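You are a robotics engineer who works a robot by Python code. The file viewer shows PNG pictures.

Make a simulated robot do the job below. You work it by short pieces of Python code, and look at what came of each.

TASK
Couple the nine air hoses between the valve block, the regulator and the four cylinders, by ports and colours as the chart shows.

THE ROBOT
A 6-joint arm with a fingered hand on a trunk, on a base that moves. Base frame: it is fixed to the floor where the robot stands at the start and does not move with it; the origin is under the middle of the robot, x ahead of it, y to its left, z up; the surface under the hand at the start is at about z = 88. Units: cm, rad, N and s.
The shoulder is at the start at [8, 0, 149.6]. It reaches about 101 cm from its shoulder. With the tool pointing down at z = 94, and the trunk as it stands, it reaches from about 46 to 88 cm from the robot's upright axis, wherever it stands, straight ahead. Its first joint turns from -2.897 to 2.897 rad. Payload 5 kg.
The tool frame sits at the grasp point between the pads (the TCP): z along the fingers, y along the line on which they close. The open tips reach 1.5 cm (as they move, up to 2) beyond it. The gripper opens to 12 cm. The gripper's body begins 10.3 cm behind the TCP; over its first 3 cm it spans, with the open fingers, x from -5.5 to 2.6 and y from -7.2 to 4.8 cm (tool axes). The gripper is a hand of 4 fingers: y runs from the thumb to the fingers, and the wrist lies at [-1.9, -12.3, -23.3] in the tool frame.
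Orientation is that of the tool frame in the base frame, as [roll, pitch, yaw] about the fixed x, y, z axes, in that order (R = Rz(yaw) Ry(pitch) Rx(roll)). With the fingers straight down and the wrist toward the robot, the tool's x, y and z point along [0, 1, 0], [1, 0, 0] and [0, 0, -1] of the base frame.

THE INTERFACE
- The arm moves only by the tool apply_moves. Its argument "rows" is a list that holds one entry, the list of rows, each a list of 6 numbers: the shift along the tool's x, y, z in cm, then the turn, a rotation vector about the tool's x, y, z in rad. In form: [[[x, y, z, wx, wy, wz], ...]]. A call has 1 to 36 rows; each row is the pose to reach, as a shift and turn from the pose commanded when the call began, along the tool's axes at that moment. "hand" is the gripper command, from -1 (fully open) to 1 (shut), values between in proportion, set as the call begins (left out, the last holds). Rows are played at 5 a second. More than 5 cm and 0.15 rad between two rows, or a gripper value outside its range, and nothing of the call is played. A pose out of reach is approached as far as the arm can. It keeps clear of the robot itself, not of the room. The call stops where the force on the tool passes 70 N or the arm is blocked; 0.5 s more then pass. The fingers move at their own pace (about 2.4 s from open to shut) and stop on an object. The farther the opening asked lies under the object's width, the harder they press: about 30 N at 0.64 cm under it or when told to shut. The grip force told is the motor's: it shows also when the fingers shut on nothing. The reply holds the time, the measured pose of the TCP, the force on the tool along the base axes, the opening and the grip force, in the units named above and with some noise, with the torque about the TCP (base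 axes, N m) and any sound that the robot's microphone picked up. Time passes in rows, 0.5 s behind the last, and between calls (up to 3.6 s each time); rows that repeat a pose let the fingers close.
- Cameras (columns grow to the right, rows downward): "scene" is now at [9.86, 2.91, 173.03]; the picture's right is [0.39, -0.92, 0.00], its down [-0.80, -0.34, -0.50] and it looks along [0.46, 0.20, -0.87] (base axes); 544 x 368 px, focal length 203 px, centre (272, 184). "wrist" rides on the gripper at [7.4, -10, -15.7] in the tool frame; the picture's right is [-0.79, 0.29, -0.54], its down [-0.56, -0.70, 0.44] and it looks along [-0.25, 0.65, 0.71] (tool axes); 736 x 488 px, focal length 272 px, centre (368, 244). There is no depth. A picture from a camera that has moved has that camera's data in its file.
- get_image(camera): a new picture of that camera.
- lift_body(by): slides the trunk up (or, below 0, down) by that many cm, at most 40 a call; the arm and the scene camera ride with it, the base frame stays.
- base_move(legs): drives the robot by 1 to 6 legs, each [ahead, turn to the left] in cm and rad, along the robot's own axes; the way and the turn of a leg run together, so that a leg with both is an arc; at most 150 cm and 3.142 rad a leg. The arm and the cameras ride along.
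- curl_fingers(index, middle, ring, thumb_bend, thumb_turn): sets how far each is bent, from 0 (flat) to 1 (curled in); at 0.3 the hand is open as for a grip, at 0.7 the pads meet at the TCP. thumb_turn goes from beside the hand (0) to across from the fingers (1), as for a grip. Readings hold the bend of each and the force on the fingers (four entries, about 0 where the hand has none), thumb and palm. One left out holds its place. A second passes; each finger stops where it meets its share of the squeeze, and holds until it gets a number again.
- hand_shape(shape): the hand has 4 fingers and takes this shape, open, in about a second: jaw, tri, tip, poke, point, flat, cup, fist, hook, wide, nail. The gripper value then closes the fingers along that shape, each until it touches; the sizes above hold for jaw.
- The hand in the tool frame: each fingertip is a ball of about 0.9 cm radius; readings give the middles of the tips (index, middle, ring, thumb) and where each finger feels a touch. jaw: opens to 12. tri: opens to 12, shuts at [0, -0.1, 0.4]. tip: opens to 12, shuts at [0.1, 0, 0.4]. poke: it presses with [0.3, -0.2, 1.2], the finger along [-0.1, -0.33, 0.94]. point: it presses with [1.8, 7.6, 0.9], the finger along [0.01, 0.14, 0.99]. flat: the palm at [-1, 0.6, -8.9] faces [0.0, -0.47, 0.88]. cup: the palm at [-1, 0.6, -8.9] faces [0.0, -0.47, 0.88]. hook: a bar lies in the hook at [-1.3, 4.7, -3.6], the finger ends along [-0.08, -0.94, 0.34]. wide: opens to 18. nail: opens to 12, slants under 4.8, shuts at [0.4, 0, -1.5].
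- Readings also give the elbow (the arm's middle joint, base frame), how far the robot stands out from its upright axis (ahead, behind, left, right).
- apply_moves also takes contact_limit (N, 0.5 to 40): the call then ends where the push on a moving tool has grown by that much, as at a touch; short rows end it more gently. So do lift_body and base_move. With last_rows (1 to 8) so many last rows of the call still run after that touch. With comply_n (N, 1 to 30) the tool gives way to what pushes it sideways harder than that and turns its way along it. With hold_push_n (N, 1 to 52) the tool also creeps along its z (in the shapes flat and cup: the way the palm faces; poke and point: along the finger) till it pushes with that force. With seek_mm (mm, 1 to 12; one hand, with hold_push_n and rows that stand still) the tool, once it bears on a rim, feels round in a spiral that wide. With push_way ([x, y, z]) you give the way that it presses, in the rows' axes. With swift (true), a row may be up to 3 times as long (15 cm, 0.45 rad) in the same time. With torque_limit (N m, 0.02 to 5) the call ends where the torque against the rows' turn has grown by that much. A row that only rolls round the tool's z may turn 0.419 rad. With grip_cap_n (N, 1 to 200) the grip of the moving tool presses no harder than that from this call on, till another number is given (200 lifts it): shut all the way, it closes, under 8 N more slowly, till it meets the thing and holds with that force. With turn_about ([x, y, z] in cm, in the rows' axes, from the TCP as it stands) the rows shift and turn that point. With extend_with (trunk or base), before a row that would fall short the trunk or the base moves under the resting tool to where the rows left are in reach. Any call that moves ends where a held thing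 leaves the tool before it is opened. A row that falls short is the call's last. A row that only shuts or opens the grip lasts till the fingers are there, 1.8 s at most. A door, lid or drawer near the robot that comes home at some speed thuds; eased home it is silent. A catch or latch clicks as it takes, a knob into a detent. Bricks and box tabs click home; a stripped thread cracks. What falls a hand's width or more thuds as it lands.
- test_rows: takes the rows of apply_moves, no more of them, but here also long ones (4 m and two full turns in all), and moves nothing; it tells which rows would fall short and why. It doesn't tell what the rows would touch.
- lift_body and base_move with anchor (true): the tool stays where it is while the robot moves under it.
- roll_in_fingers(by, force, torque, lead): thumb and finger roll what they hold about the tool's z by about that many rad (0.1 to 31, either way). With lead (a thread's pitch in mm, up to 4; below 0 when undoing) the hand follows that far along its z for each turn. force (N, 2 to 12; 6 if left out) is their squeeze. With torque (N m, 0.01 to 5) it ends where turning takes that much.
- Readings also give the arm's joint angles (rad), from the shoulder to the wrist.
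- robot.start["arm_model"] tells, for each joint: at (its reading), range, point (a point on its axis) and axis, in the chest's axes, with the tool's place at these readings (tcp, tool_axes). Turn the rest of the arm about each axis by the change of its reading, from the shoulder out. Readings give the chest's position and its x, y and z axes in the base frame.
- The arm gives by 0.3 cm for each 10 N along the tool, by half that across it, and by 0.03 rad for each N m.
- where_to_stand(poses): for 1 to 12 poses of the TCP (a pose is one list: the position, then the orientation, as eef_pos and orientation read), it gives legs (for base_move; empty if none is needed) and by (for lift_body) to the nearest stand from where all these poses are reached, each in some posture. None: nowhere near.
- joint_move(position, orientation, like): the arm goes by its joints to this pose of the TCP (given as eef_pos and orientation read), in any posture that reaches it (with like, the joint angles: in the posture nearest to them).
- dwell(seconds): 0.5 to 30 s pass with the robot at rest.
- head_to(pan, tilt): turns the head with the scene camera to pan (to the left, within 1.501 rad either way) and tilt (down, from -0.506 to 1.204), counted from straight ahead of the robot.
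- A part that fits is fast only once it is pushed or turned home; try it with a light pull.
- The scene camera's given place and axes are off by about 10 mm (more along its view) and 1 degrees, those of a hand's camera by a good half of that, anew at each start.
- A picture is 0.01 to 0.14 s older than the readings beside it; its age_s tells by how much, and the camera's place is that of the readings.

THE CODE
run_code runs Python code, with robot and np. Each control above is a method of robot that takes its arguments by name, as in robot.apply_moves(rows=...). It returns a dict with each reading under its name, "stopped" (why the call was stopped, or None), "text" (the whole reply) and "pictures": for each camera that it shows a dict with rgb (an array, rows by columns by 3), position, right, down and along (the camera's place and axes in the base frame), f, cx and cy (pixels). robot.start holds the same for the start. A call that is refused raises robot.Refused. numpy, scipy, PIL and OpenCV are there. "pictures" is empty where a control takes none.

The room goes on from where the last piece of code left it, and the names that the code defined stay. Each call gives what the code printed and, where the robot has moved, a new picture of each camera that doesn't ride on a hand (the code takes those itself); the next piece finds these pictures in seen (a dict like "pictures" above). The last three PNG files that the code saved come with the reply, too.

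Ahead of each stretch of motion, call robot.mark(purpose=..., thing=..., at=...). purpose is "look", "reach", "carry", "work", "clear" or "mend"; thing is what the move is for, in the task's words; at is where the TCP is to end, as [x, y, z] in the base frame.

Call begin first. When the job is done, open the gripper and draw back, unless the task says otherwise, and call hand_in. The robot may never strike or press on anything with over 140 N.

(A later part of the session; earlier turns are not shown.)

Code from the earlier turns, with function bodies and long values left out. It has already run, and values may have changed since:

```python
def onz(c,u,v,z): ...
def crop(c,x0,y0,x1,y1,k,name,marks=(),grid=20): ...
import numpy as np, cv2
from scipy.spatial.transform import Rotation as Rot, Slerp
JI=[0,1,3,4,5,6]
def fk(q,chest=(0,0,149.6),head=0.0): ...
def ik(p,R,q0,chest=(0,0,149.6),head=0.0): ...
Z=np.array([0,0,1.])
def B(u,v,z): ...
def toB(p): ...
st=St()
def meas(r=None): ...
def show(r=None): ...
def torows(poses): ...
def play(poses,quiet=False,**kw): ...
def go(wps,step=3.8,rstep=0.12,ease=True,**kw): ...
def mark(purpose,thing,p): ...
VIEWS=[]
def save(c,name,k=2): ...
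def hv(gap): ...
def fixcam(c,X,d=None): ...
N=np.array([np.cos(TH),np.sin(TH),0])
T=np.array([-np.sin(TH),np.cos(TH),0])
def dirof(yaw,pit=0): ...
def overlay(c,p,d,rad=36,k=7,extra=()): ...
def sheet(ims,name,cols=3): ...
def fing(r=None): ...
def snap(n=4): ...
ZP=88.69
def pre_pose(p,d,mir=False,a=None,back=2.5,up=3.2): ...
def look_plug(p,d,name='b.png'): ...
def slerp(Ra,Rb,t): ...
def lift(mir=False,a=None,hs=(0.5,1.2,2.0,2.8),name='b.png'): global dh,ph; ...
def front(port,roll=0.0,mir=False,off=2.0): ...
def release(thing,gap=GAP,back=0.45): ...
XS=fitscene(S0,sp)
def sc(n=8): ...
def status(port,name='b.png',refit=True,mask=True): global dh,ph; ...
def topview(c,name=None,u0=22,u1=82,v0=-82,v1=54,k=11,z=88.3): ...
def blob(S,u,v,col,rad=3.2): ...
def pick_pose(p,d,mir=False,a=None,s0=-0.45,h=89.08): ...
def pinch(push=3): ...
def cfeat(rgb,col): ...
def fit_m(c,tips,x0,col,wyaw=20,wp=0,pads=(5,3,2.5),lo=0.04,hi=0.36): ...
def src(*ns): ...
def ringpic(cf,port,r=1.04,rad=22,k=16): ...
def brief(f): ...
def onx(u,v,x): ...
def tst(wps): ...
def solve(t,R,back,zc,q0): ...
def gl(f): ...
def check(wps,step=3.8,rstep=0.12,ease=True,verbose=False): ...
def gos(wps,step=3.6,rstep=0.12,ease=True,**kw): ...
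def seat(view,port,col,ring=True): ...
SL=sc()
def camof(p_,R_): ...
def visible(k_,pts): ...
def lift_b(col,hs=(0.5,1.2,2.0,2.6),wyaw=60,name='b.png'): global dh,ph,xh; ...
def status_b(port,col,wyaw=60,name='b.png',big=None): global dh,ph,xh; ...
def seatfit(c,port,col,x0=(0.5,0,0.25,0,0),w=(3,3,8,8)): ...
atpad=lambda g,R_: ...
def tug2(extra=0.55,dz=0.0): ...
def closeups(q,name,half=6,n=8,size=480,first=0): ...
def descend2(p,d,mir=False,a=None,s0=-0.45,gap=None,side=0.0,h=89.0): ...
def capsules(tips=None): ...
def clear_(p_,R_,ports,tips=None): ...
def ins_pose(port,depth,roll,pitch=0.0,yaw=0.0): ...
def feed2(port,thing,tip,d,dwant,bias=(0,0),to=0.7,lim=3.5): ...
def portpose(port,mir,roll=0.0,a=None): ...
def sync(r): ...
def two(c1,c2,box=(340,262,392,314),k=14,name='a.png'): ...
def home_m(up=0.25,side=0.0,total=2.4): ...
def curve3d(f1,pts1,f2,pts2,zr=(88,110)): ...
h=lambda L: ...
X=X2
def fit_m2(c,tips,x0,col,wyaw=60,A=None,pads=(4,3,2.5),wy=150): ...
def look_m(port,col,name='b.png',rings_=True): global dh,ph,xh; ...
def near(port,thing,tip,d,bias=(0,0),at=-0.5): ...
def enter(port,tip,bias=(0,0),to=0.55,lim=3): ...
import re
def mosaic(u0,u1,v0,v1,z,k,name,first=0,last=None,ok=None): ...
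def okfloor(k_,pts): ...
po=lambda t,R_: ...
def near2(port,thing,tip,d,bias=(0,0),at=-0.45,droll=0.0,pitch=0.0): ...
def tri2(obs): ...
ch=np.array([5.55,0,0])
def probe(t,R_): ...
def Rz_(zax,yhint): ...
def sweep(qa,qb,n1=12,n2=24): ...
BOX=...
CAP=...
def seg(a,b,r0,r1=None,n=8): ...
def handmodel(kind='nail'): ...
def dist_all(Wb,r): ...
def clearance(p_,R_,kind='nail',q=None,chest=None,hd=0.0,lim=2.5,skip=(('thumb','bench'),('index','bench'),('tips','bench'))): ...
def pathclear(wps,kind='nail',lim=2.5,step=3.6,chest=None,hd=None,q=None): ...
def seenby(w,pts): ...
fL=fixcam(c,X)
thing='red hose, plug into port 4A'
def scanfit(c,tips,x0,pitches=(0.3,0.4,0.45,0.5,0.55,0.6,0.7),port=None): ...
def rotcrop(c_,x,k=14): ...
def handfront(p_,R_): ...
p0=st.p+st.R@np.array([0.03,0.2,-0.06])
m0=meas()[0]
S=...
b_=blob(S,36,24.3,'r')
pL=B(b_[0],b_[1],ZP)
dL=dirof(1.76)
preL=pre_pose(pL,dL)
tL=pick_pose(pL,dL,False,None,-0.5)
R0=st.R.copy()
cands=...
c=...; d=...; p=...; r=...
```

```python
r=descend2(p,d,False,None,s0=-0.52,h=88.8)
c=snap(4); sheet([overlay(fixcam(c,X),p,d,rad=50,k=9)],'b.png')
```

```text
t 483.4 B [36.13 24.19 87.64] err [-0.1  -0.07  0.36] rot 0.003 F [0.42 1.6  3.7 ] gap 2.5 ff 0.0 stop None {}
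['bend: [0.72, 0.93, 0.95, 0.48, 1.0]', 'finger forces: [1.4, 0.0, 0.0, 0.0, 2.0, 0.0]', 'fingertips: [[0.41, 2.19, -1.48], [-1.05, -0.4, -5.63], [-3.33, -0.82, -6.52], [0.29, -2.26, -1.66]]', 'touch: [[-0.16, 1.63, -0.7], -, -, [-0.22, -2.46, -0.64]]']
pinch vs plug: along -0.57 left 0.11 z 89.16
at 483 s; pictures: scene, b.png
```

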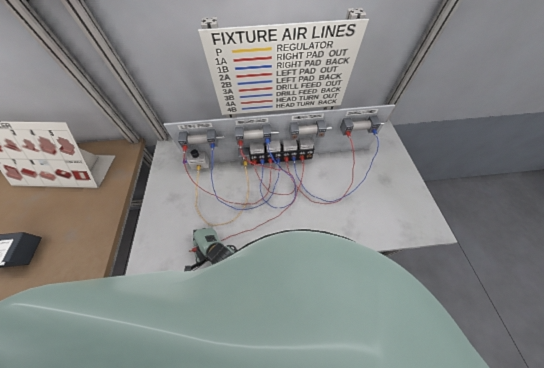

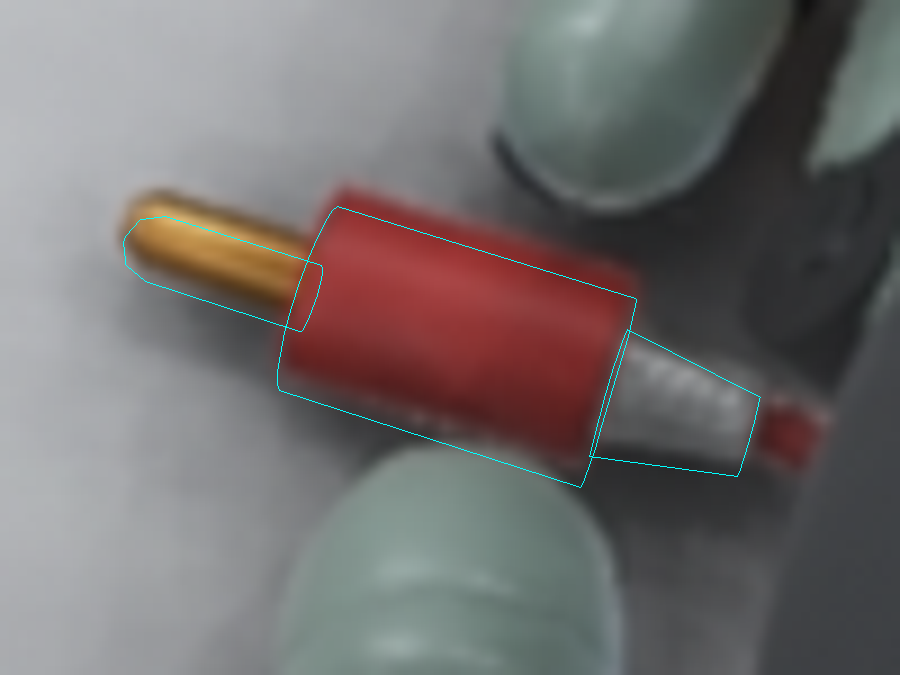

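```python
r=pinch(3)
if r['finger_gap']>0.92: r=pinch(3)
mark('carry','red hose of 4A, plug to HEAD TURN OUT',portpose('HTo',False,0.0)[0])
c=lift()
```

```text
t 484.7 B [36.13 24.17 87.59] err [0. 0. 0.] rot 0.000 F [-0.47 -0.65  2.4 ] gap 1.05 ff 3.7 stop None {}
['bend: [0.74, 0.95, 0.97, 0.48, 1.0]', 'finger forces: [1.9, 0.0, 0.1, 0.1, 3.9, 0.0]', 'fingertips: [[0.49, 1.15, -1.53], [-1.17, -0.4, -5.87], [-3.35, -0.77, -6.9], [0.32, -1.8, -1.66]]', 'touch: [[0.37, 0.48, -1.4], -, -, [0.01, -1.39, -1.12]]']
tips z [89.15, 89.19]
t 485.7 B [36.24 24.26 87.43] err [0. 0. 0.] rot 0.000 F [-0.12  0.41  3.2 ] gap 0.88 ff 5.4 stop None {}
['bend: [0.75, 1.0, 1.0, 0.48, 1.0]', 'finger forces: [4.5, 0.0, 0.1, 0.0, 4.7, 0.1]', 'fingertips: [[0.47, 1.07, -1.47], [-1.13, -0.34, -6.72], [-3.35, -0.58, -7.62], [0.31, -1.65, -1.73]]', 'touch: [[0.34, 0.6, -1.32], -, -, [-0.01, -1.23, -1.27]]']
tips z [88.93, 89.08]
t 486.9 B [36.01 23.85 90.1 ] err [-0.22 -0.4  -0.13] rot 0.003 F [-0.06  1.97 -0.2 ] gap 0.73 ff 6.2 stop None {}
['bend: [0.75, 1.0, 1.0, 0.48, 1.0]', 'finger forces: [5.3, 0.0, 0.0, 0.0, 5.5, 0.0]', 'fingertips: [[0.47, 1.07, -1.47], [-1.1, -0.24, -6.94], [-3.3, -0.47, -7.75], [0.36, -1.62, -1.71]]', 'touch: [[0.37, 0.38, -1.34], -, -, [0.18, -0.92, -1.51]]']
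hand [ 0.69 -0.23 -0.93  0.54 -0.08] 11.0 s0 -0.58
at 487 s; pictures: scene, b.png
```

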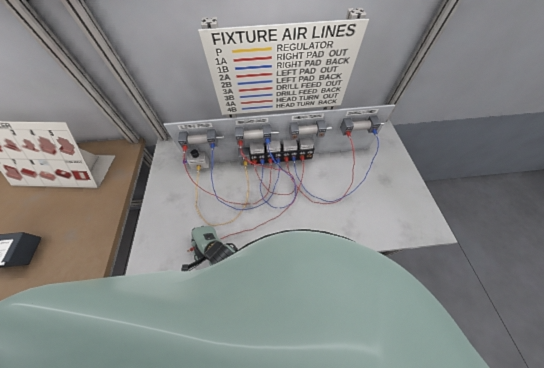

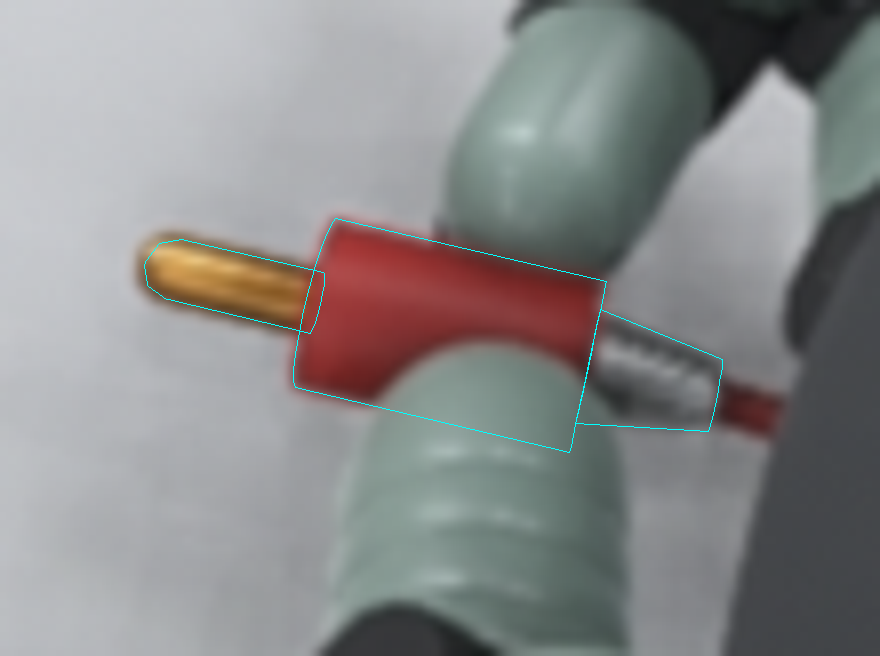

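```python
tF,RF=front('HTo',0.1,False,1.5); R0=st.R.copy()
tilt=lambda R_,da: R_@Rot.from_rotvec([0,da,0]).as_matrix()
wps=[(B(43,18,100),slerp(R0,RF,0.18)),(B(54,-1,109),tilt(slerp(R0,RF,0.6),0.1)),(B(60.5,-17.5,108.5),tilt(slerp(R0,RF,0.95),0.05)),(tF-2.5*N+0.3*Z,RF),(tF,RF)]
print(toB(tilt(RF,0.1)[:,2]),toB(RF[:,2]))
thing='red hose of 4A, plug into HEAD TURN OUT'
mark('carry',thing,tF)
r=gos(wps,step=3.4); fing()
c,tip,dd=status('HTo'); save(c,'a.png')
```

```text
[ 0.59  0.03 -0.8 ] [ 0.51  0.04 -0.86]
rows 22 qmin [-1.27 -0.41  1.94 -0.59 -1.76  0.77] qmax [-0.45  0.28  2.54  0.   -0.94  1.58] err 0.0 elbow zmin 106 umax 27
t 491.7 B [ 68.96 -19.94 105.93] err [ 0.23 -0.06 -0.23] rot 0.004 F [-0.53  0.06 -0.3 ] gap 0.51 ff 6.5 stop None {}
['bend: [0.75, 1.0, 1.0, 0.48, 1.0]', 'finger forces: [6.9, 0.1, 0.1, 0.0, 6.7, 0.1]', 'fingertips: [[0.57, 0.99, -1.37], [-1.1, -0.24, -6.94], [-3.3, -0.47, -7.75], [0.36, -1.62, -1.71]]', 'touch: [[0.41, 0.41, -1.18], -, -, [0.29, -0.93, -1.37]]']
hand [ 0.79 -0.27 -0.9   0.54 -0.04] 23.3
ring [0.02 0.12 0.54 1.06] rms 0.08 px [-0.38 -0.56]
tip-port [-1.18 -0.06 -0.25] dir [ 1.   -0.04 -0.  ]
at 492 s; pictures: scene, b.png, a.png
```

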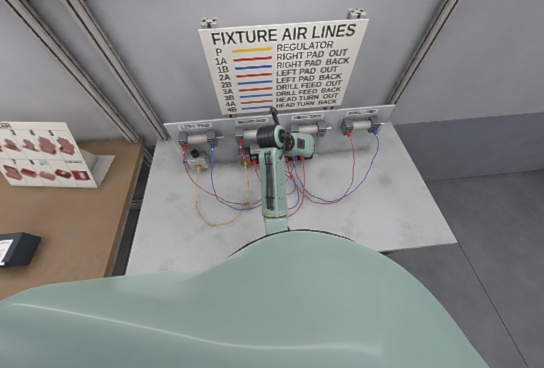

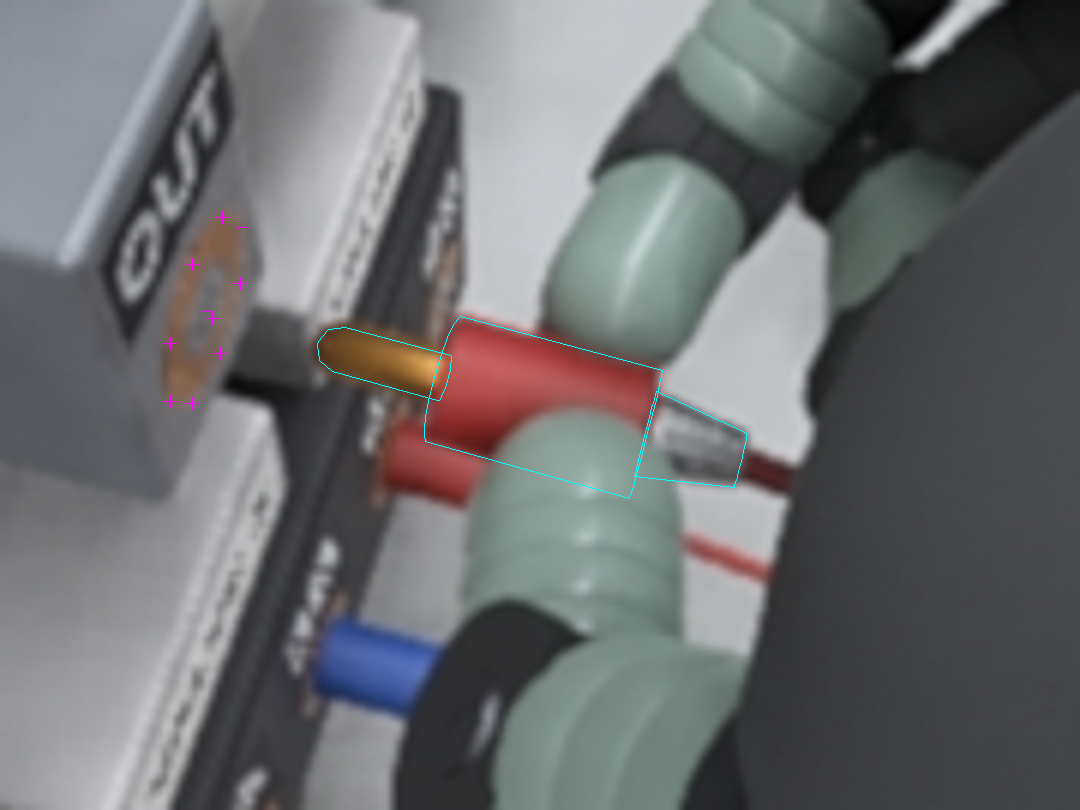

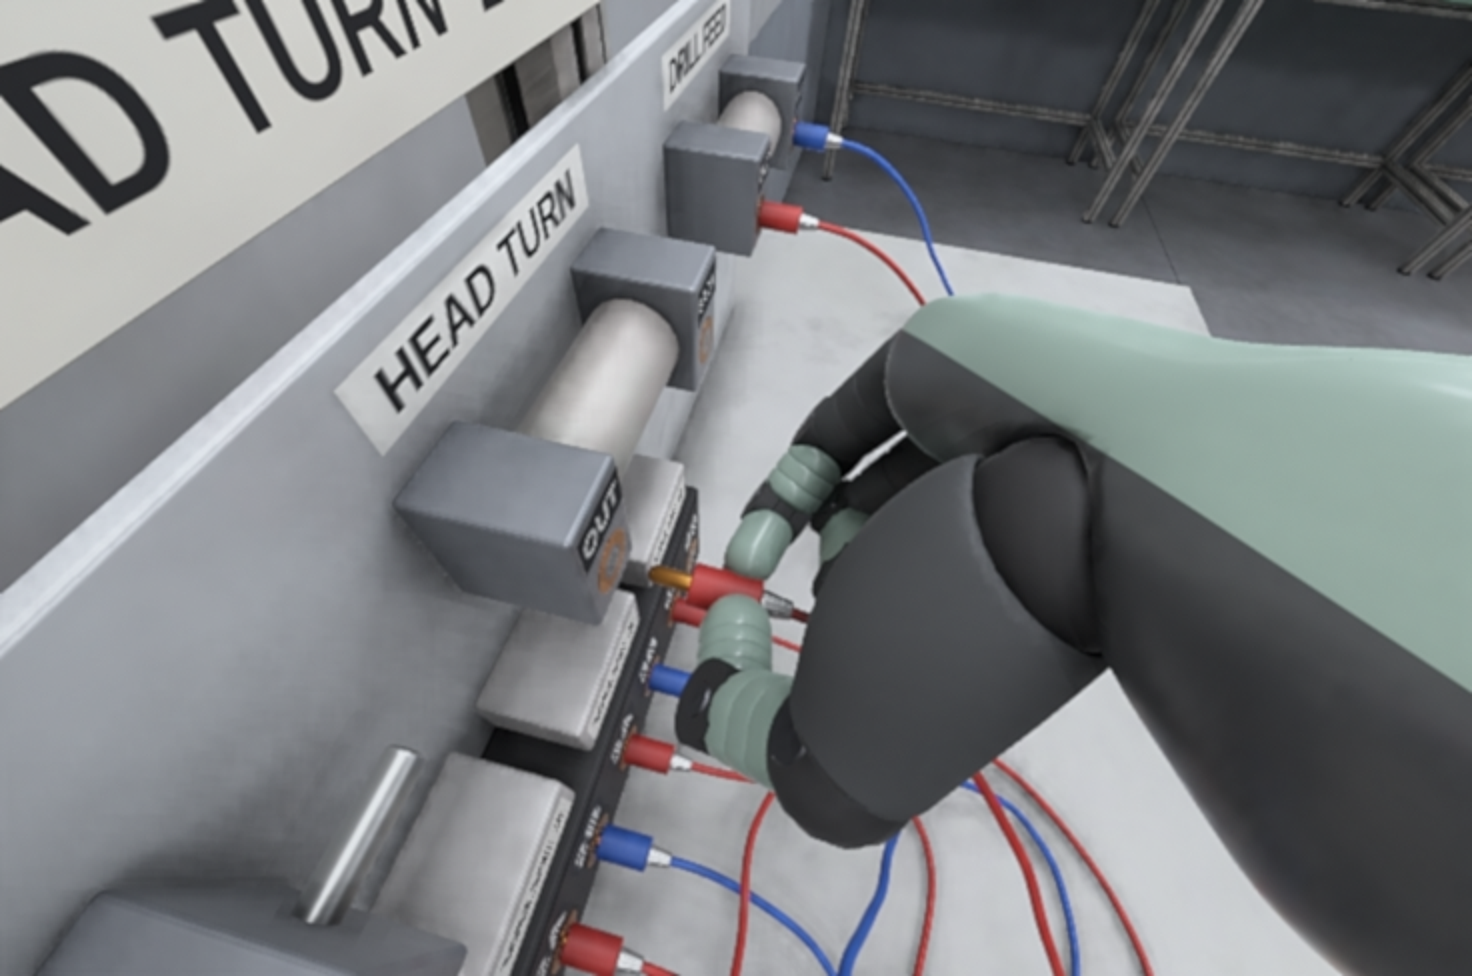

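```python
r=near2('HTo',thing,tip,dd,bias=(0.0,0.02),at=-0.42)
c,tip,dd=status('HTo'); two(c,c,box=(312,262,364,306),k=14)
```

```text
t 492.6 B [ 69.58 -19.87 106.32] err [ 0.09  0.06 -0.11] rot 0.001 F [-0.43  0.46 -0.7 ] gap 0.55 ff 6.1 stop None {}
hand [ 0.75 -0.2  -0.8   0.54 -0.04] 18.2
ring [0.06 0.07 0.52 1.06] rms 0.09 px [-0.48  0.36]
tip-port [-0.56  0.09 -0.11] dir [ 1.   -0.   -0.01]
at 493 s; pictures: scene, b.png, a.png
```

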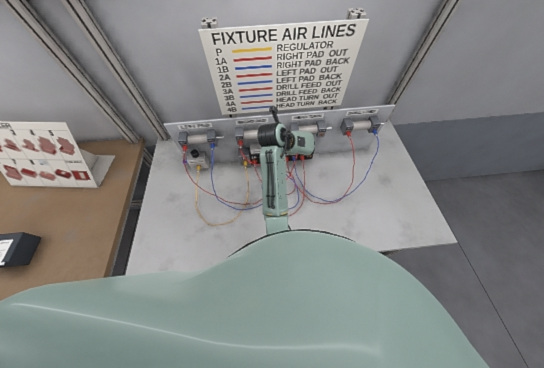

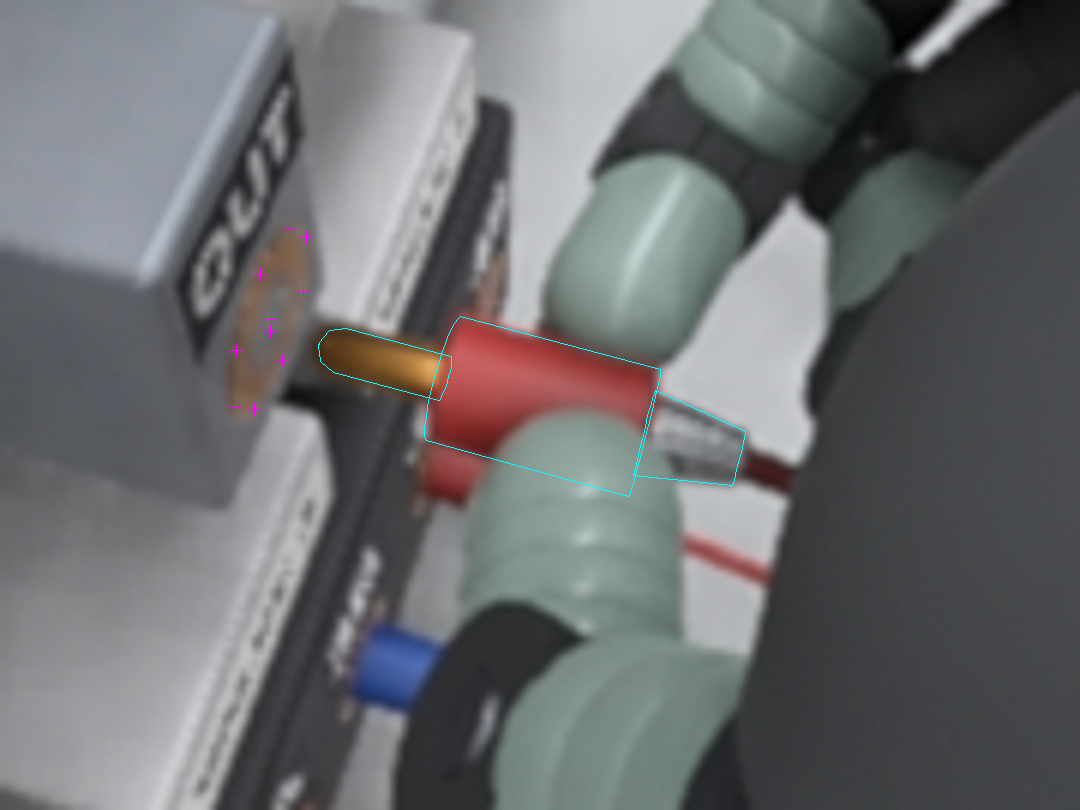

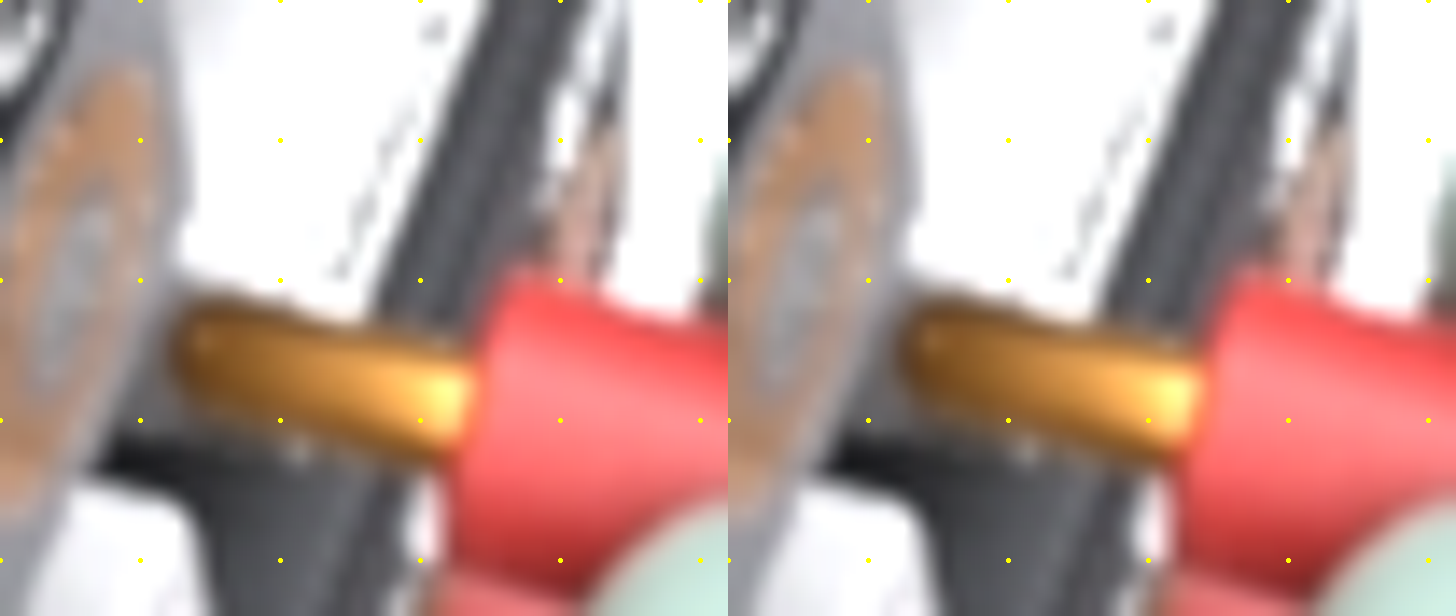

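```python
cA=c
dep=enter('HTo',tip,bias=(0.0,-0.04),to=0.45,lim=3.5); fing()
c,tip,dd=status('HTo'); two(cA,c,box=(312,262,364,306),k=14)
```

```text
t 494.0 B [ 70.5  -20.07 106.27] err [ 0.   -0.05 -0.23] rot 0.001 F [-0.68 -0.2  -0.2 ] gap 0.56 ff 6.7 stop None {}
depth 0.36
['bend: [0.75, 1.0, 1.0, 0.48, 1.0]', 'finger forces: [5.6, 0.0, 0.0, 0.0, 5.4, 0.0]', 'fingertips: [[0.46, 1.12, -1.42], [-1.1, -0.24, -6.94], [-3.3, -0.47, -7.75], [0.36, -1.62, -1.71]]', 'touch: [[0.33, 0.48, -1.15], -, -, [0.27, -0.92, -1.18]]']
hand [ 0.66 -0.2  -0.71  0.57 -0.04] 12.4
ring [0.01 0.15 0.31 1.08] rms 0.35 px [-0.21 -0.89]
tip-port [ 0.3  -0.13 -0.2 ] dir [ 1.   -0.   -0.04]
at 494 s; pictures: scene, b.png, a.png
```

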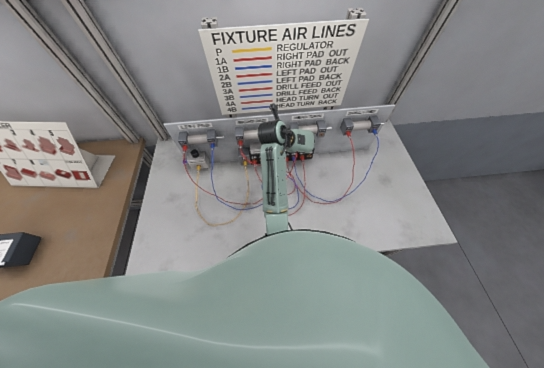

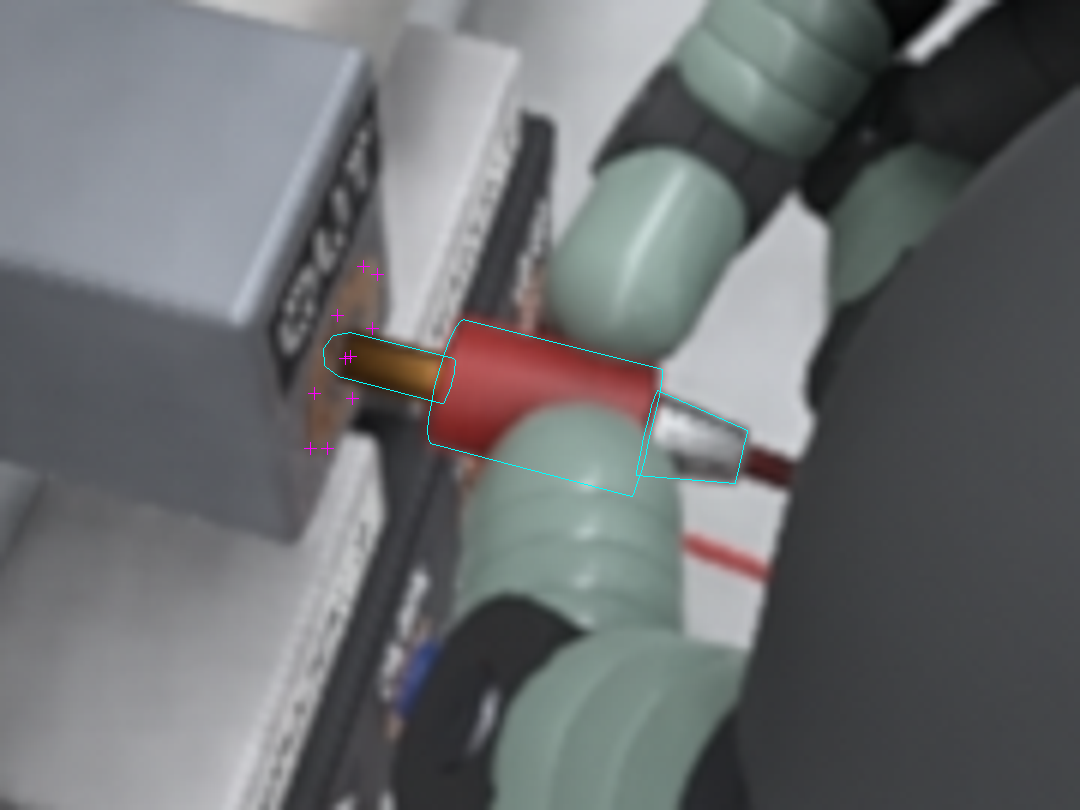

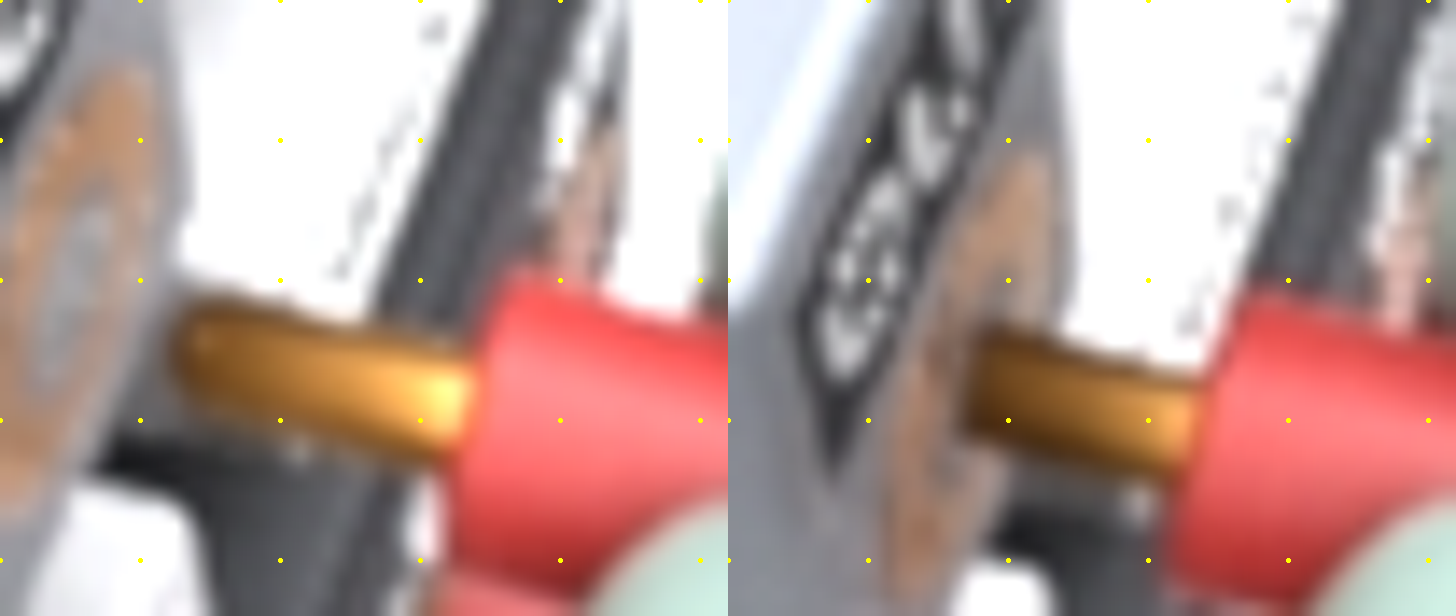

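```python
r=home_m(0.08,0.05,total=2.45)
c=snap(4); crop(c,300,230,420,340,7,'b.png')
```

```text
t 495.7 B [ 71.81 -20.   106.34] err [-0.78  0.02 -0.01] rot 0.003 F [-16.12   3.45  -2.6 ] gap 0.43 ff 30.0 stop None {'heard': 'snap'}
['bend: [0.74, 1.0, 1.0, 0.48, 1.0]', 'finger forces: [25.6, 0.1, 0.0, 0.0, 26.8, 0.0]', 'fingertips: [[0.46, 1.12, -1.42], [-1.1, -0.24, -6.94], [-3.3, -0.47, -7.75], [0.18, -1.59, -1.68]]', 'touch: [[0.29, 0.48, -0.82], -, -, [0.26, -0.76, -0.88]]', 'heard: snap']
depth 1.67
at 496 s; pictures: scene, b.png
```

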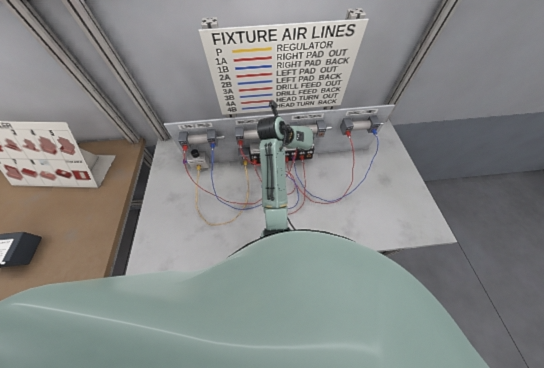

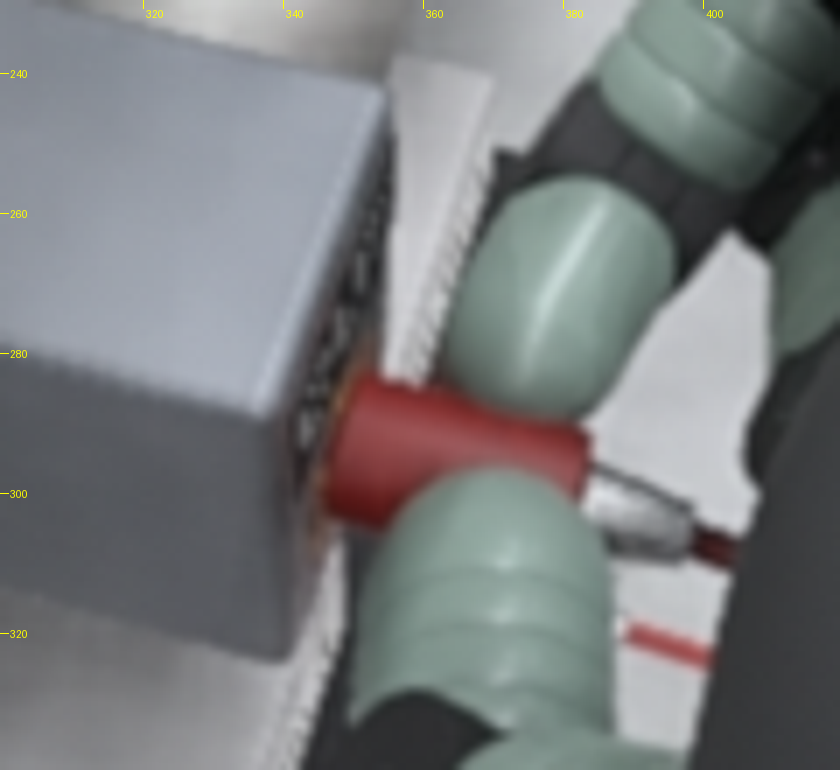

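```python
mark('work','red hose at HEAD TURN OUT, light pull',st.p-1.4*N)
r=tug2(extra=0.4); fing()
c=snap(4); crop(c,300,230,420,340,7,'b.png')
if toB(r['wrist_force'])[0]>3:
    release('red hose at HEAD TURN OUT',gap=2.5,back=0.45); show(); fing()
```

```text
t 496.7 B [ 71.56 -19.79 106.37] err [0.32 0.22 0.02] rot 0.001 F [ 7.03  0.15 -3.6 ] gap 0.29 ff 29.7 stop None {}
['bend: [0.74, 1.0, 1.0, 0.48, 1.0]', 'finger forces: [26.2, 0.0, 0.0, 0.1, 25.4, 0.1]', 'fingertips: [[0.55, 1.0, -1.31], [-1.1, -0.24, -6.94], [-3.3, -0.47, -7.75], [0.39, -1.52, -1.57]]', 'touch: [[0.5, 0.49, -0.75], -, -, [0.47, -0.85, -0.89]]']
gap 2.73
t 498.0 B [ 71.68 -19.99 106.39] err [0. 0. 0.] rot 0.000 F [-0.73 -0.29  0.5 ] gap 2.73 ff 0.1 stop None {}
['bend: [0.71, 0.96, 0.97, 0.48, 1.0]', 'finger forces: [0.1, 0.1, 0.0, 0.1, 0.1, 0.0]', 'fingertips: [[0.37, 2.22, -1.41], [-1.11, -0.42, -6.08], [-3.35, -0.67, -6.97], [0.35, -2.51, -1.59]]']
at 498 s; pictures: scene, b.png
```

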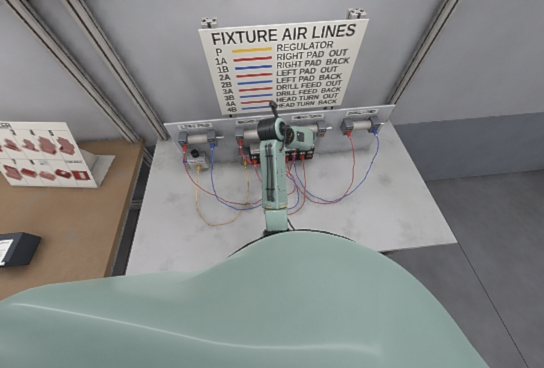

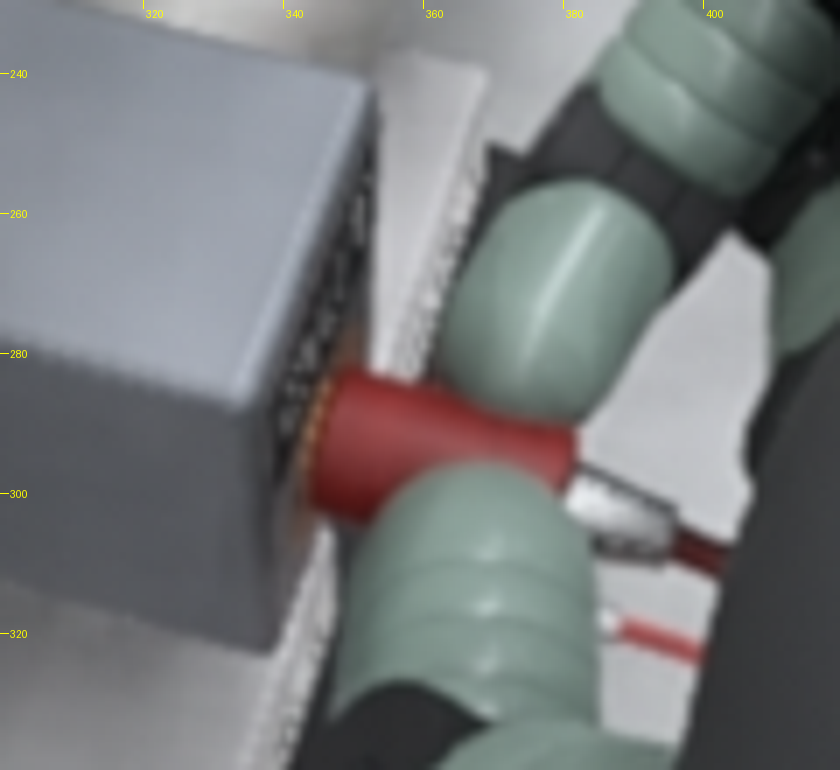

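```python
CAMB=np.array([7.4,-10,-15.7])-3.5*np.array([-0.25,0.65,0.71])
CAP['pipe3']=((76.3,32.3,91.5),(99.6,33.8,89.6),0.5)
CAP['LPbhose']=((69.6,14,107.3),(61,14,101),0.3); CAP['LPbhose2']=((61,14,101),(53,9,90),0.3)
BOX['post']=((79,87.5),(2,7.2),(88,148)); BOX['brown']=((28,100),(55,200),(84,93)); BOX['mailer']=((68,90),(60,100),(88,116))
def Rrake(psi,lam):
    x=N; y=-T*np.cos(lam)+Z*np.sin(lam); return Rot.from_rotvec(Z*psi).as_matrix()@np.c_[x,y,np.cross(x,y)]
FORK=np.array([-0.3,6.9,0.45])
rake=lambda u,v,z,psi,lam:(B(u,v,z)-Rrake(psi,lam)@FORK,Rrake(psi,lam))
def stand(u,v,h,z): return B(u,v,z),h+0.5
def ev(w,kind,S_,seeds):
    best=None
    for q0 in seeds:
        q,e=ik(*w,np.array(q0,float),S_[0],S_[1])
        if best is None or e<best[1]-1e-3: best=(q,e)
    q,e=best; pts=fk(q,*S_)[2]
    return q,'q %s e %.2f elbow %s wrist %s'%(q[JI].round(2),e,toB(pts[3]).round(0),toB(pts[5]).round(1)),clearance(*w,kind,q,S_[0],S_[1],lim=3.0)[:5]
seeds=[[0,0.7,0,1.0,-1.2,-1.5,2.0],[0,0.7,0,1.0,-1.2,-1.5,0.5],[0,0.7,0,1.0,-1.2,-1.5,-1.0]]
for S_ in (stand(21.4,8.6,0.6,134),stand(17,9,0.9,128)):
    print(toB(S_[0]))
    for psi,lam in ((0.1,0.45),(0.15,0.52),(0.2,0.52),(0.15,0.6)):
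        print('rake0',psi,lam,*ev(rake(89.6,12,89.05,psi,lam),'rake',S_,seeds)[1:])
    for psi,lam in ((0.1,0.1),(0.15,0.2),(0.25,0.15)):
        print('rake1',psi,lam,*ev(rake(91.5,25,89.05,psi,lam),'rake',S_,seeds)[1:])
    for psi,a_ in ((0.0,0.68),(0.16,0.68),(0.16,0.55),(0.3,0.6)):
        w=pick_pose(B(91.8,27.4,ZP),dirof(-np.pi/2-psi),True,a_,0.0)
        print('pinch',psi,a_,*ev(w,'nail',S_,seeds)[1:])
```

```text
[ 21.4   8.6 134. ]
rake0 0.1 0.45 q [ 0.17  0.69  0.91 -1.08 -1.88  1.7 ] e 0.00 elbow [ 54.  25. 105.] wrist [ 85.2  39.3 102.1] [(-1.0, 'fore', 'LPohose'), (-1.0, 'fore', 'LPohose2'), (0.0, 'fore', 'panel'), (0.6, 'body', 'bench'), (0.7, 'elbow', 'LPohose')]
rake0 0.15 0.52 q [ 0.15  0.65  0.91 -1.15 -1.84  1.69] e 0.00 elbow [ 53.  25. 104.] wrist [ 83.7  39.9 100.1] [(-0.7, 'fore', 'LPohose'), (-0.7, 'fore', 'LPohose2'), (-0.4, 'body', 'bench'), (1.0, 'fore', 'panel'), (1.2, 'elbow', 'LPohose2')]
rake0 0.2 0.52 q [ 0.15  0.6   1.   -1.16 -1.82  1.64] e 0.00 elbow [ 52.  25. 103.] wrist [ 82.3  39.6 100.1] [(-0.5, 'fore', 'LPohose'), (-0.5, 'fore', 'LPohose2'), (-0.4, 'body', 'bench'), (1.3, 'fore', 'panel'), (1.4, 'neck', 'panel')]
rake0 0.15 0.6 q [ 0.14  0.68  0.8  -1.21 -1.83  1.76] e 0.00 elbow [ 54.  26. 105.] wrist [83.6 40.7 97.8] [(-1.4, 'body', 'bench'), (-0.3, 'fore', 'LPohose'), (-0.3, 'fore', 'LPohose2'), (0.0, 'neck', 'pipe3'), (1.2, 'elbow', 'LPohose')]
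rake1 0.1 0.1 q [ 0.09  0.89  0.77 -0.72 -1.91  1.81] e 0.00 elbow [ 58.  30. 111.] wrist [ 87.7  46.2 110.8] [(-2.0, 'cam', 'upright'), (-0.6, 'cam', 'wall'), (1.5, 'thumb', 'wall'), (2.6, 'wrist', 'upright')]
rake1 0.15 0.2 q [ 0.06  0.88  0.72 -0.82 -1.88  1.81] e 0.00 elbow [ 57.  31. 111.] wrist [ 86.4  48.  108.5] [(-2.0, 'cam', 'upright'), (0.8, 'cam', 'wall'), (1.9, 'thumb', 'wall'), (2.9, 'thumb', 'pipe3')]
rake1 0.25 0.15 q [ 0.07  0.78  0.96 -0.81 -1.89  1.65] e 0.00 elbow [ 55.  29. 108.] wrist [ 84.3  46.4 109.7] [(-1.0, 'cam', 'upright'), (2.7, 'thumb', 'wall')]
pinch 0.0 0.68 q [ 0.12  0.5   1.37 -0.86 -1.4   0.21] e 0.00 elbow [ 48.  24. 100.] wrist [ 78.1  39.3 106.4] [(0.7, 'fore', 'LPohose'), (0.7, 'fore', 'LPohose2'), (1.1, 'body', 'pipe3'), (1.2, 'thumb', 'pipe3'), (2.0, 'index', 'wall')]
pinch 0.16 0.68 q [ 0.1   0.58  1.24 -0.92 -1.5   0.36] e 0.00 elbow [ 50.  25. 102.] wrist [ 80.2  41.3 106.4] [(0.6, 'body', 'pipe3'), (0.7, 'thumb', 'pipe3'), (0.8, 'fore', 'LPohose'), (0.8, 'fore', 'LPohose2'), (1.8, 'index', 'wall')]
pinch 0.16 0.55 q [ 0.14  0.54  1.34 -0.81 -1.48  0.36] e 0.00 elbow [ 50.  24. 101.] wrist [ 79.7  38.9 107.7] [(-0.1, 'fore', 'LPohose'), (-0.1, 'fore', 'LPohose2'), (1.2, 'body', 'pipe3'), (1.2, 'thumb', 'pipe3'), (1.8, 'index', 'wall')]
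pinch 0.3 0.6 q [ 0.12  0.62  1.19 -0.9  -1.57  0.49] e 0.00 elbow [ 52.  26. 103.] wrist [ 81.7  41.4 107.2] [(0.6, 'thumb', 'pipe3'), (0.7, 'body', 'pipe3'), (0.7, 'fore', 'LPohose'), (0.7, 'fore', 'LPohose2'), (1.7, 'index', 'wall')]
[ 17.   9. 128.]
rake0 0.1 0.45 q [ 0.54  0.87  0.74 -1.09 -1.82  1.66] e 0.00 elbow [ 53.  27. 105.] wrist [ 85.2  39.3 102.1] [(0.6, 'body', 'bench'), (0.6, 'fore', 'LPohose'), (0.6, 'fore', 'LPohose2'), (0.7, 'fore', 'panel'), (1.7, 'cam', 'wall')]
rake0 0.15 0.52 q [ 0.52  0.82  0.78 -1.16 -1.79  1.64] e 0.00 elbow [ 52.  27. 103.] wrist [ 83.7  39.9 100.1] [(-0.4, 'body', 'bench'), (1.1, 'fore', 'LPohose'), (1.1, 'fore', 'LPohose2'), (1.6, 'fore', 'panel'), (1.7, 'neck', 'pipe3')]
rake0 0.2 0.52 q [ 0.52  0.76  0.89 -1.17 -1.77  1.57] e 0.00 elbow [ 51.  27. 101.] wrist [ 82.3  39.6 100.1] [(-0.4, 'body', 'bench'), (1.4, 'neck', 'panel'), (1.5, 'fore', 'LPohose'), (1.5, 'fore', 'LPohose2'), (1.6, 'body', 'panel')]
rake0 0.15 0.6 q [ 0.51  0.84  0.66 -1.22 -1.78  1.71] e 0.00 elbow [ 52.  28. 104.] wrist [83.6 40.7 97.8] [(-1.4, 'body', 'bench'), (0.0, 'neck', 'pipe3'), (1.4, 'cam', 'upright'), (1.5, 'fore', 'LPohose'), (1.5, 'fore', 'LPohose2')]
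rake1 0.1 0.1 q [ 0.46  1.15  0.42 -0.72 -1.79  1.83] e 0.00 elbow [ 57.  32. 115.] wrist [ 87.7  46.2 110.8] [(-2.0, 'cam', 'upright'), (-0.6, 'cam', 'wall'), (1.5, 'thumb', 'wall'), (2.6, 'wrist', 'upright')]
rake1 0.15 0.2 q [ 0.43  1.14  0.37 -0.81 -1.77  1.83] e 0.00 elbow [ 56.  33. 114.] wrist [ 86.4  48.  108.5] [(-2.0, 'cam', 'upright'), (0.8, 'cam', 'wall'), (1.9, 'thumb', 'wall'), (2.9, 'thumb', 'pipe3')]
rake1 0.25 0.15 q [ 0.44  0.96  0.78 -0.81 -1.84  1.6 ] e 0.00 elbow [ 54.  31. 108.] wrist [ 84.3  46.4 109.7] [(-1.0, 'cam', 'upright'), (2.7, 'thumb', 'wall')]
pinch 0.0 0.68 q [ 0.5   0.66  1.27 -0.82 -1.39  0.12] e 0.00 elbow [48. 26. 98.] wrist [ 78.1  39.3 106.4] [(1.1, 'body', 'pipe3'), (1.2, 'thumb', 'pipe3'), (2.0, 'index', 'wall'), (2.3, 'neck', 'panel'), (2.5, 'index', 'pipe3')]
pinch 0.16 0.68 q [ 0.48  0.73  1.13 -0.9  -1.47  0.28] e 0.00 elbow [ 49.  28. 100.] wrist [ 80.2  41.3 106.4] [(0.6, 'body', 'pipe3'), (0.7, 'thumb', 'pipe3'), (1.8, 'index', 'wall'), (2.4, 'body', 'wall'), (2.6, 'others', 'bench')]
pinch 0.16 0.55 q [ 0.51  0.7   1.23 -0.78 -1.47  0.27] e 0.00 elbow [49. 26. 99.] wrist [ 79.7  38.9 107.7] [(1.2, 'body', 'pipe3'), (1.2, 'thumb', 'pipe3'), (1.7, 'fore', 'LPohose'), (1.7, 'fore', 'LPohose2'), (1.8, 'index', 'wall')]
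pinch 0.3 0.6 q [ 0.49  0.78  1.06 -0.88 -1.54  0.42] e 0.00 elbow [ 51.  28. 102.] wrist [ 81.7  41.4 107.2] [(0.6, 'thumb', 'pipe3'), (0.7, 'body', 'pipe3'), (1.7, 'index', 'wall'), (2.0, 'body', 'wall'), (2.4, 'fore', 'LPohose')]
at 498 s; pictures: none, as the robot has not moved
```

```python
print('upright foot',[toB(onz(fL,a,b,88.03)).round(1) for a,b in ((346,81),(367,103),(377,97))],'wall foot',[toB(onz(fL,a,b,88.03)).round(1) for a,b in ((390,112),(420,147))],'corner',toB(onz(fL,344,57,88.03)))
print('panel corner',tri2([(S,163.3,124.3),(fixcam(SL,XS),430.5,197),(fixcam(VIEWS[[i for i,v in enumerate(VIEWS) if abs(toB(v['tp'])[2]-135.93)<0.1][0]],X),323,314.5)]))
print('legs',[toB(onz(fixcam(VIEWS[73],X),a,b,0)).round(1) for a,b in ((159,25),(230,382))],toB(onz(fixcam(SL,XS),297,339,0)),toB(onz(fixcam(SL,XS),271,324,0)))
crop(dict(rgb=np.clip(SL['rgb']*1.5,0,255).astype(np.uint8)),240,240,360,360,8,'a.png')
```

```text
upright foot [array([94.3, 46.5, 88. ]), array([94.8, 43.2, 88. ]), array([97.9, 42.8, 88. ])] wall foot [array([98.1, 40.4, 88. ]), array([98.6, 34.1, 88. ])] corner [97.75 48.52 88.03]
panel corner (array([ 78.06,  30.94, 114.98]), [[-0.9, -0.9], [0.2, -1.0], [1.1, 0.7]])
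legs [array([33.6, 45. , -0. ]), array([ 33.1, -75. ,   0. ])] [32.14 45.85  0.  ] [22.31 63.02  0.  ]
at 498 s; pictures: a.png
```

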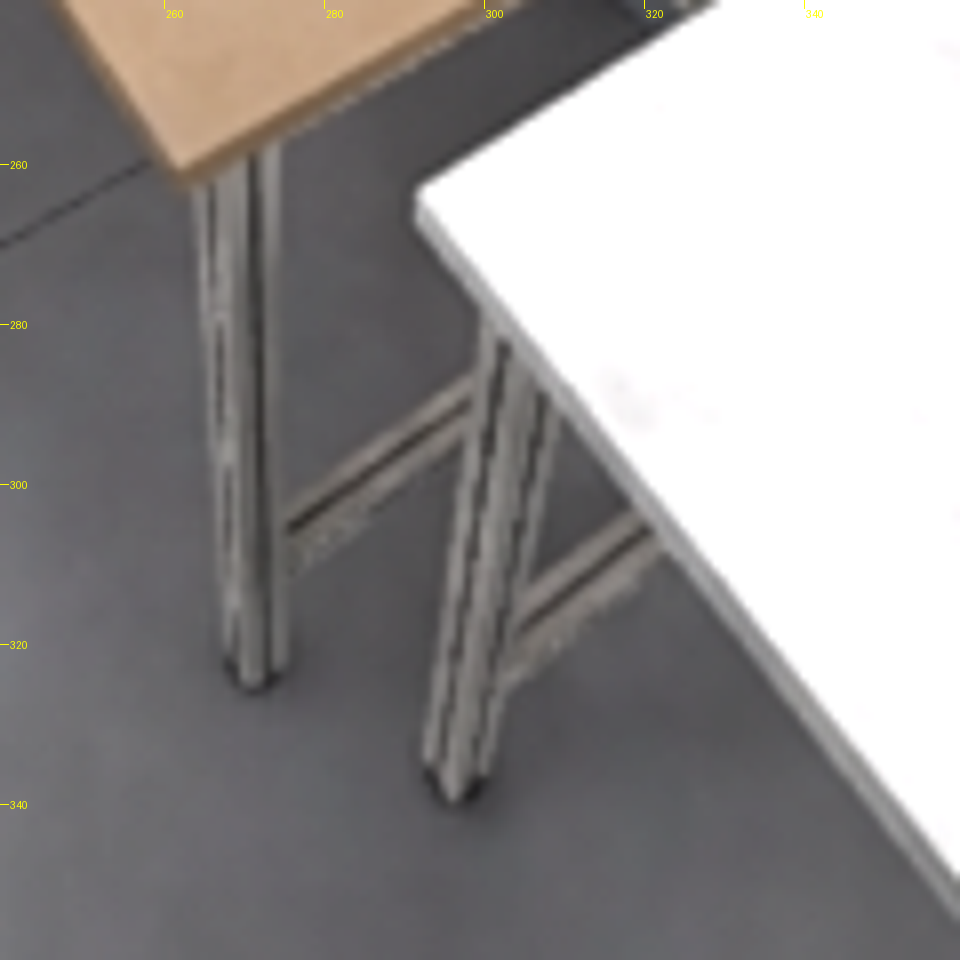

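```python
BOX['upright']=((94.2,98.6),(42.7,47),(88,220)); BOX['wall']=((98.6,110),(-80,50),(88,220)); BOX['panel']=((78,79.2),(-60,31.1),(88,115))
qn=np.array(st.r['joint angles']); chest=np.array(st.r['chest position'])
def sweep2(qa,qb,n1=10,n2=26):
    Q=[qn+(qa-qn)*s for s in np.linspace(0,1,n1+1)[1:]]+[qa+(qb-qa)*s for s in np.linspace(0,1,n2+1)[1:]]
    ps=[fk(q,chest,0.0)[:2] for q in Q]
    t=robot.test_rows(rows=[torows(ps)])['text'].split('\n')[0]
    m=re.search(r'\(row (\d+): ([^;]*)',t)
    if not m: print('free',qb); return
    k=int(m[1])-1; p_,R_,pts=fk(Q[k],chest,0.0)
    print(m[2],'row',k+1,'q',Q[k].round(2),'elbow',(pts[3]-ch).round(1))
for q1 in (0.3,0.6,0.8,1.0,1.15,1.3):
    sweep2(np.array([q1,0.0,0,1.7,-0.3,-1.2,1.5]),np.array([q1,-1.14,0,1.7,-0.3,-1.2,1.5]))
for q1 in (-0.6,-1.0,-1.15):
    sweep2(np.array([q1,0.0,0,1.7,-0.3,-1.2,1.5]),np.array([q1,-1.14,0,1.7,-0.3,-1.2,1.5]))
```

```text
the arm would meet the robot's body row 17 q [ 0.3  -0.31  0.    1.7  -0.3  -1.2   1.5 ] elbow [ -0.4   2.5 107. ]
the arm would meet the robot's body row 17 q [ 0.6  -0.31  0.    1.7  -0.3  -1.2   1.5 ] elbow [  0.7   4.8 107. ]
the arm would meet the robot's body row 18 q [ 0.8  -0.35  0.    1.7  -0.3  -1.2   1.5 ] elbow [  0.6   7.4 107.4]
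the arm would meet the robot's body row 20 q [ 1.   -0.44  0.    1.7  -0.3  -1.2   1.5 ] elbow [  0.4  11.6 108.5]
the arm would meet the robot's body row 29 q [ 1.15 -0.83  0.    1.7  -0.3  -1.2   1.5 ] elbow [ -3.4  25.1 116.7]
the arm would meet the robot's body row 30 q [ 1.3  -0.88  0.    1.7  -0.3  -1.2   1.5 ] elbow [  0.1  27.8 118. ]
the arm would meet the robot's body row 17 q [-0.6  -0.31  0.    1.7  -0.3  -1.2   1.5 ] elbow [  0.7  -4.9 107. ]
the arm would meet the robot's body row 20 q [-1.   -0.44  0.    1.7  -0.3  -1.2   1.5 ] elbow [  0.4 -11.6 108.5]
the arm would meet the robot's body row 27 q [-1.15 -0.75  0.    1.7  -0.3  -1.2   1.5 ] elbow [ -2.3 -22.6 114.4]
at 498 s; pictures: scene
```

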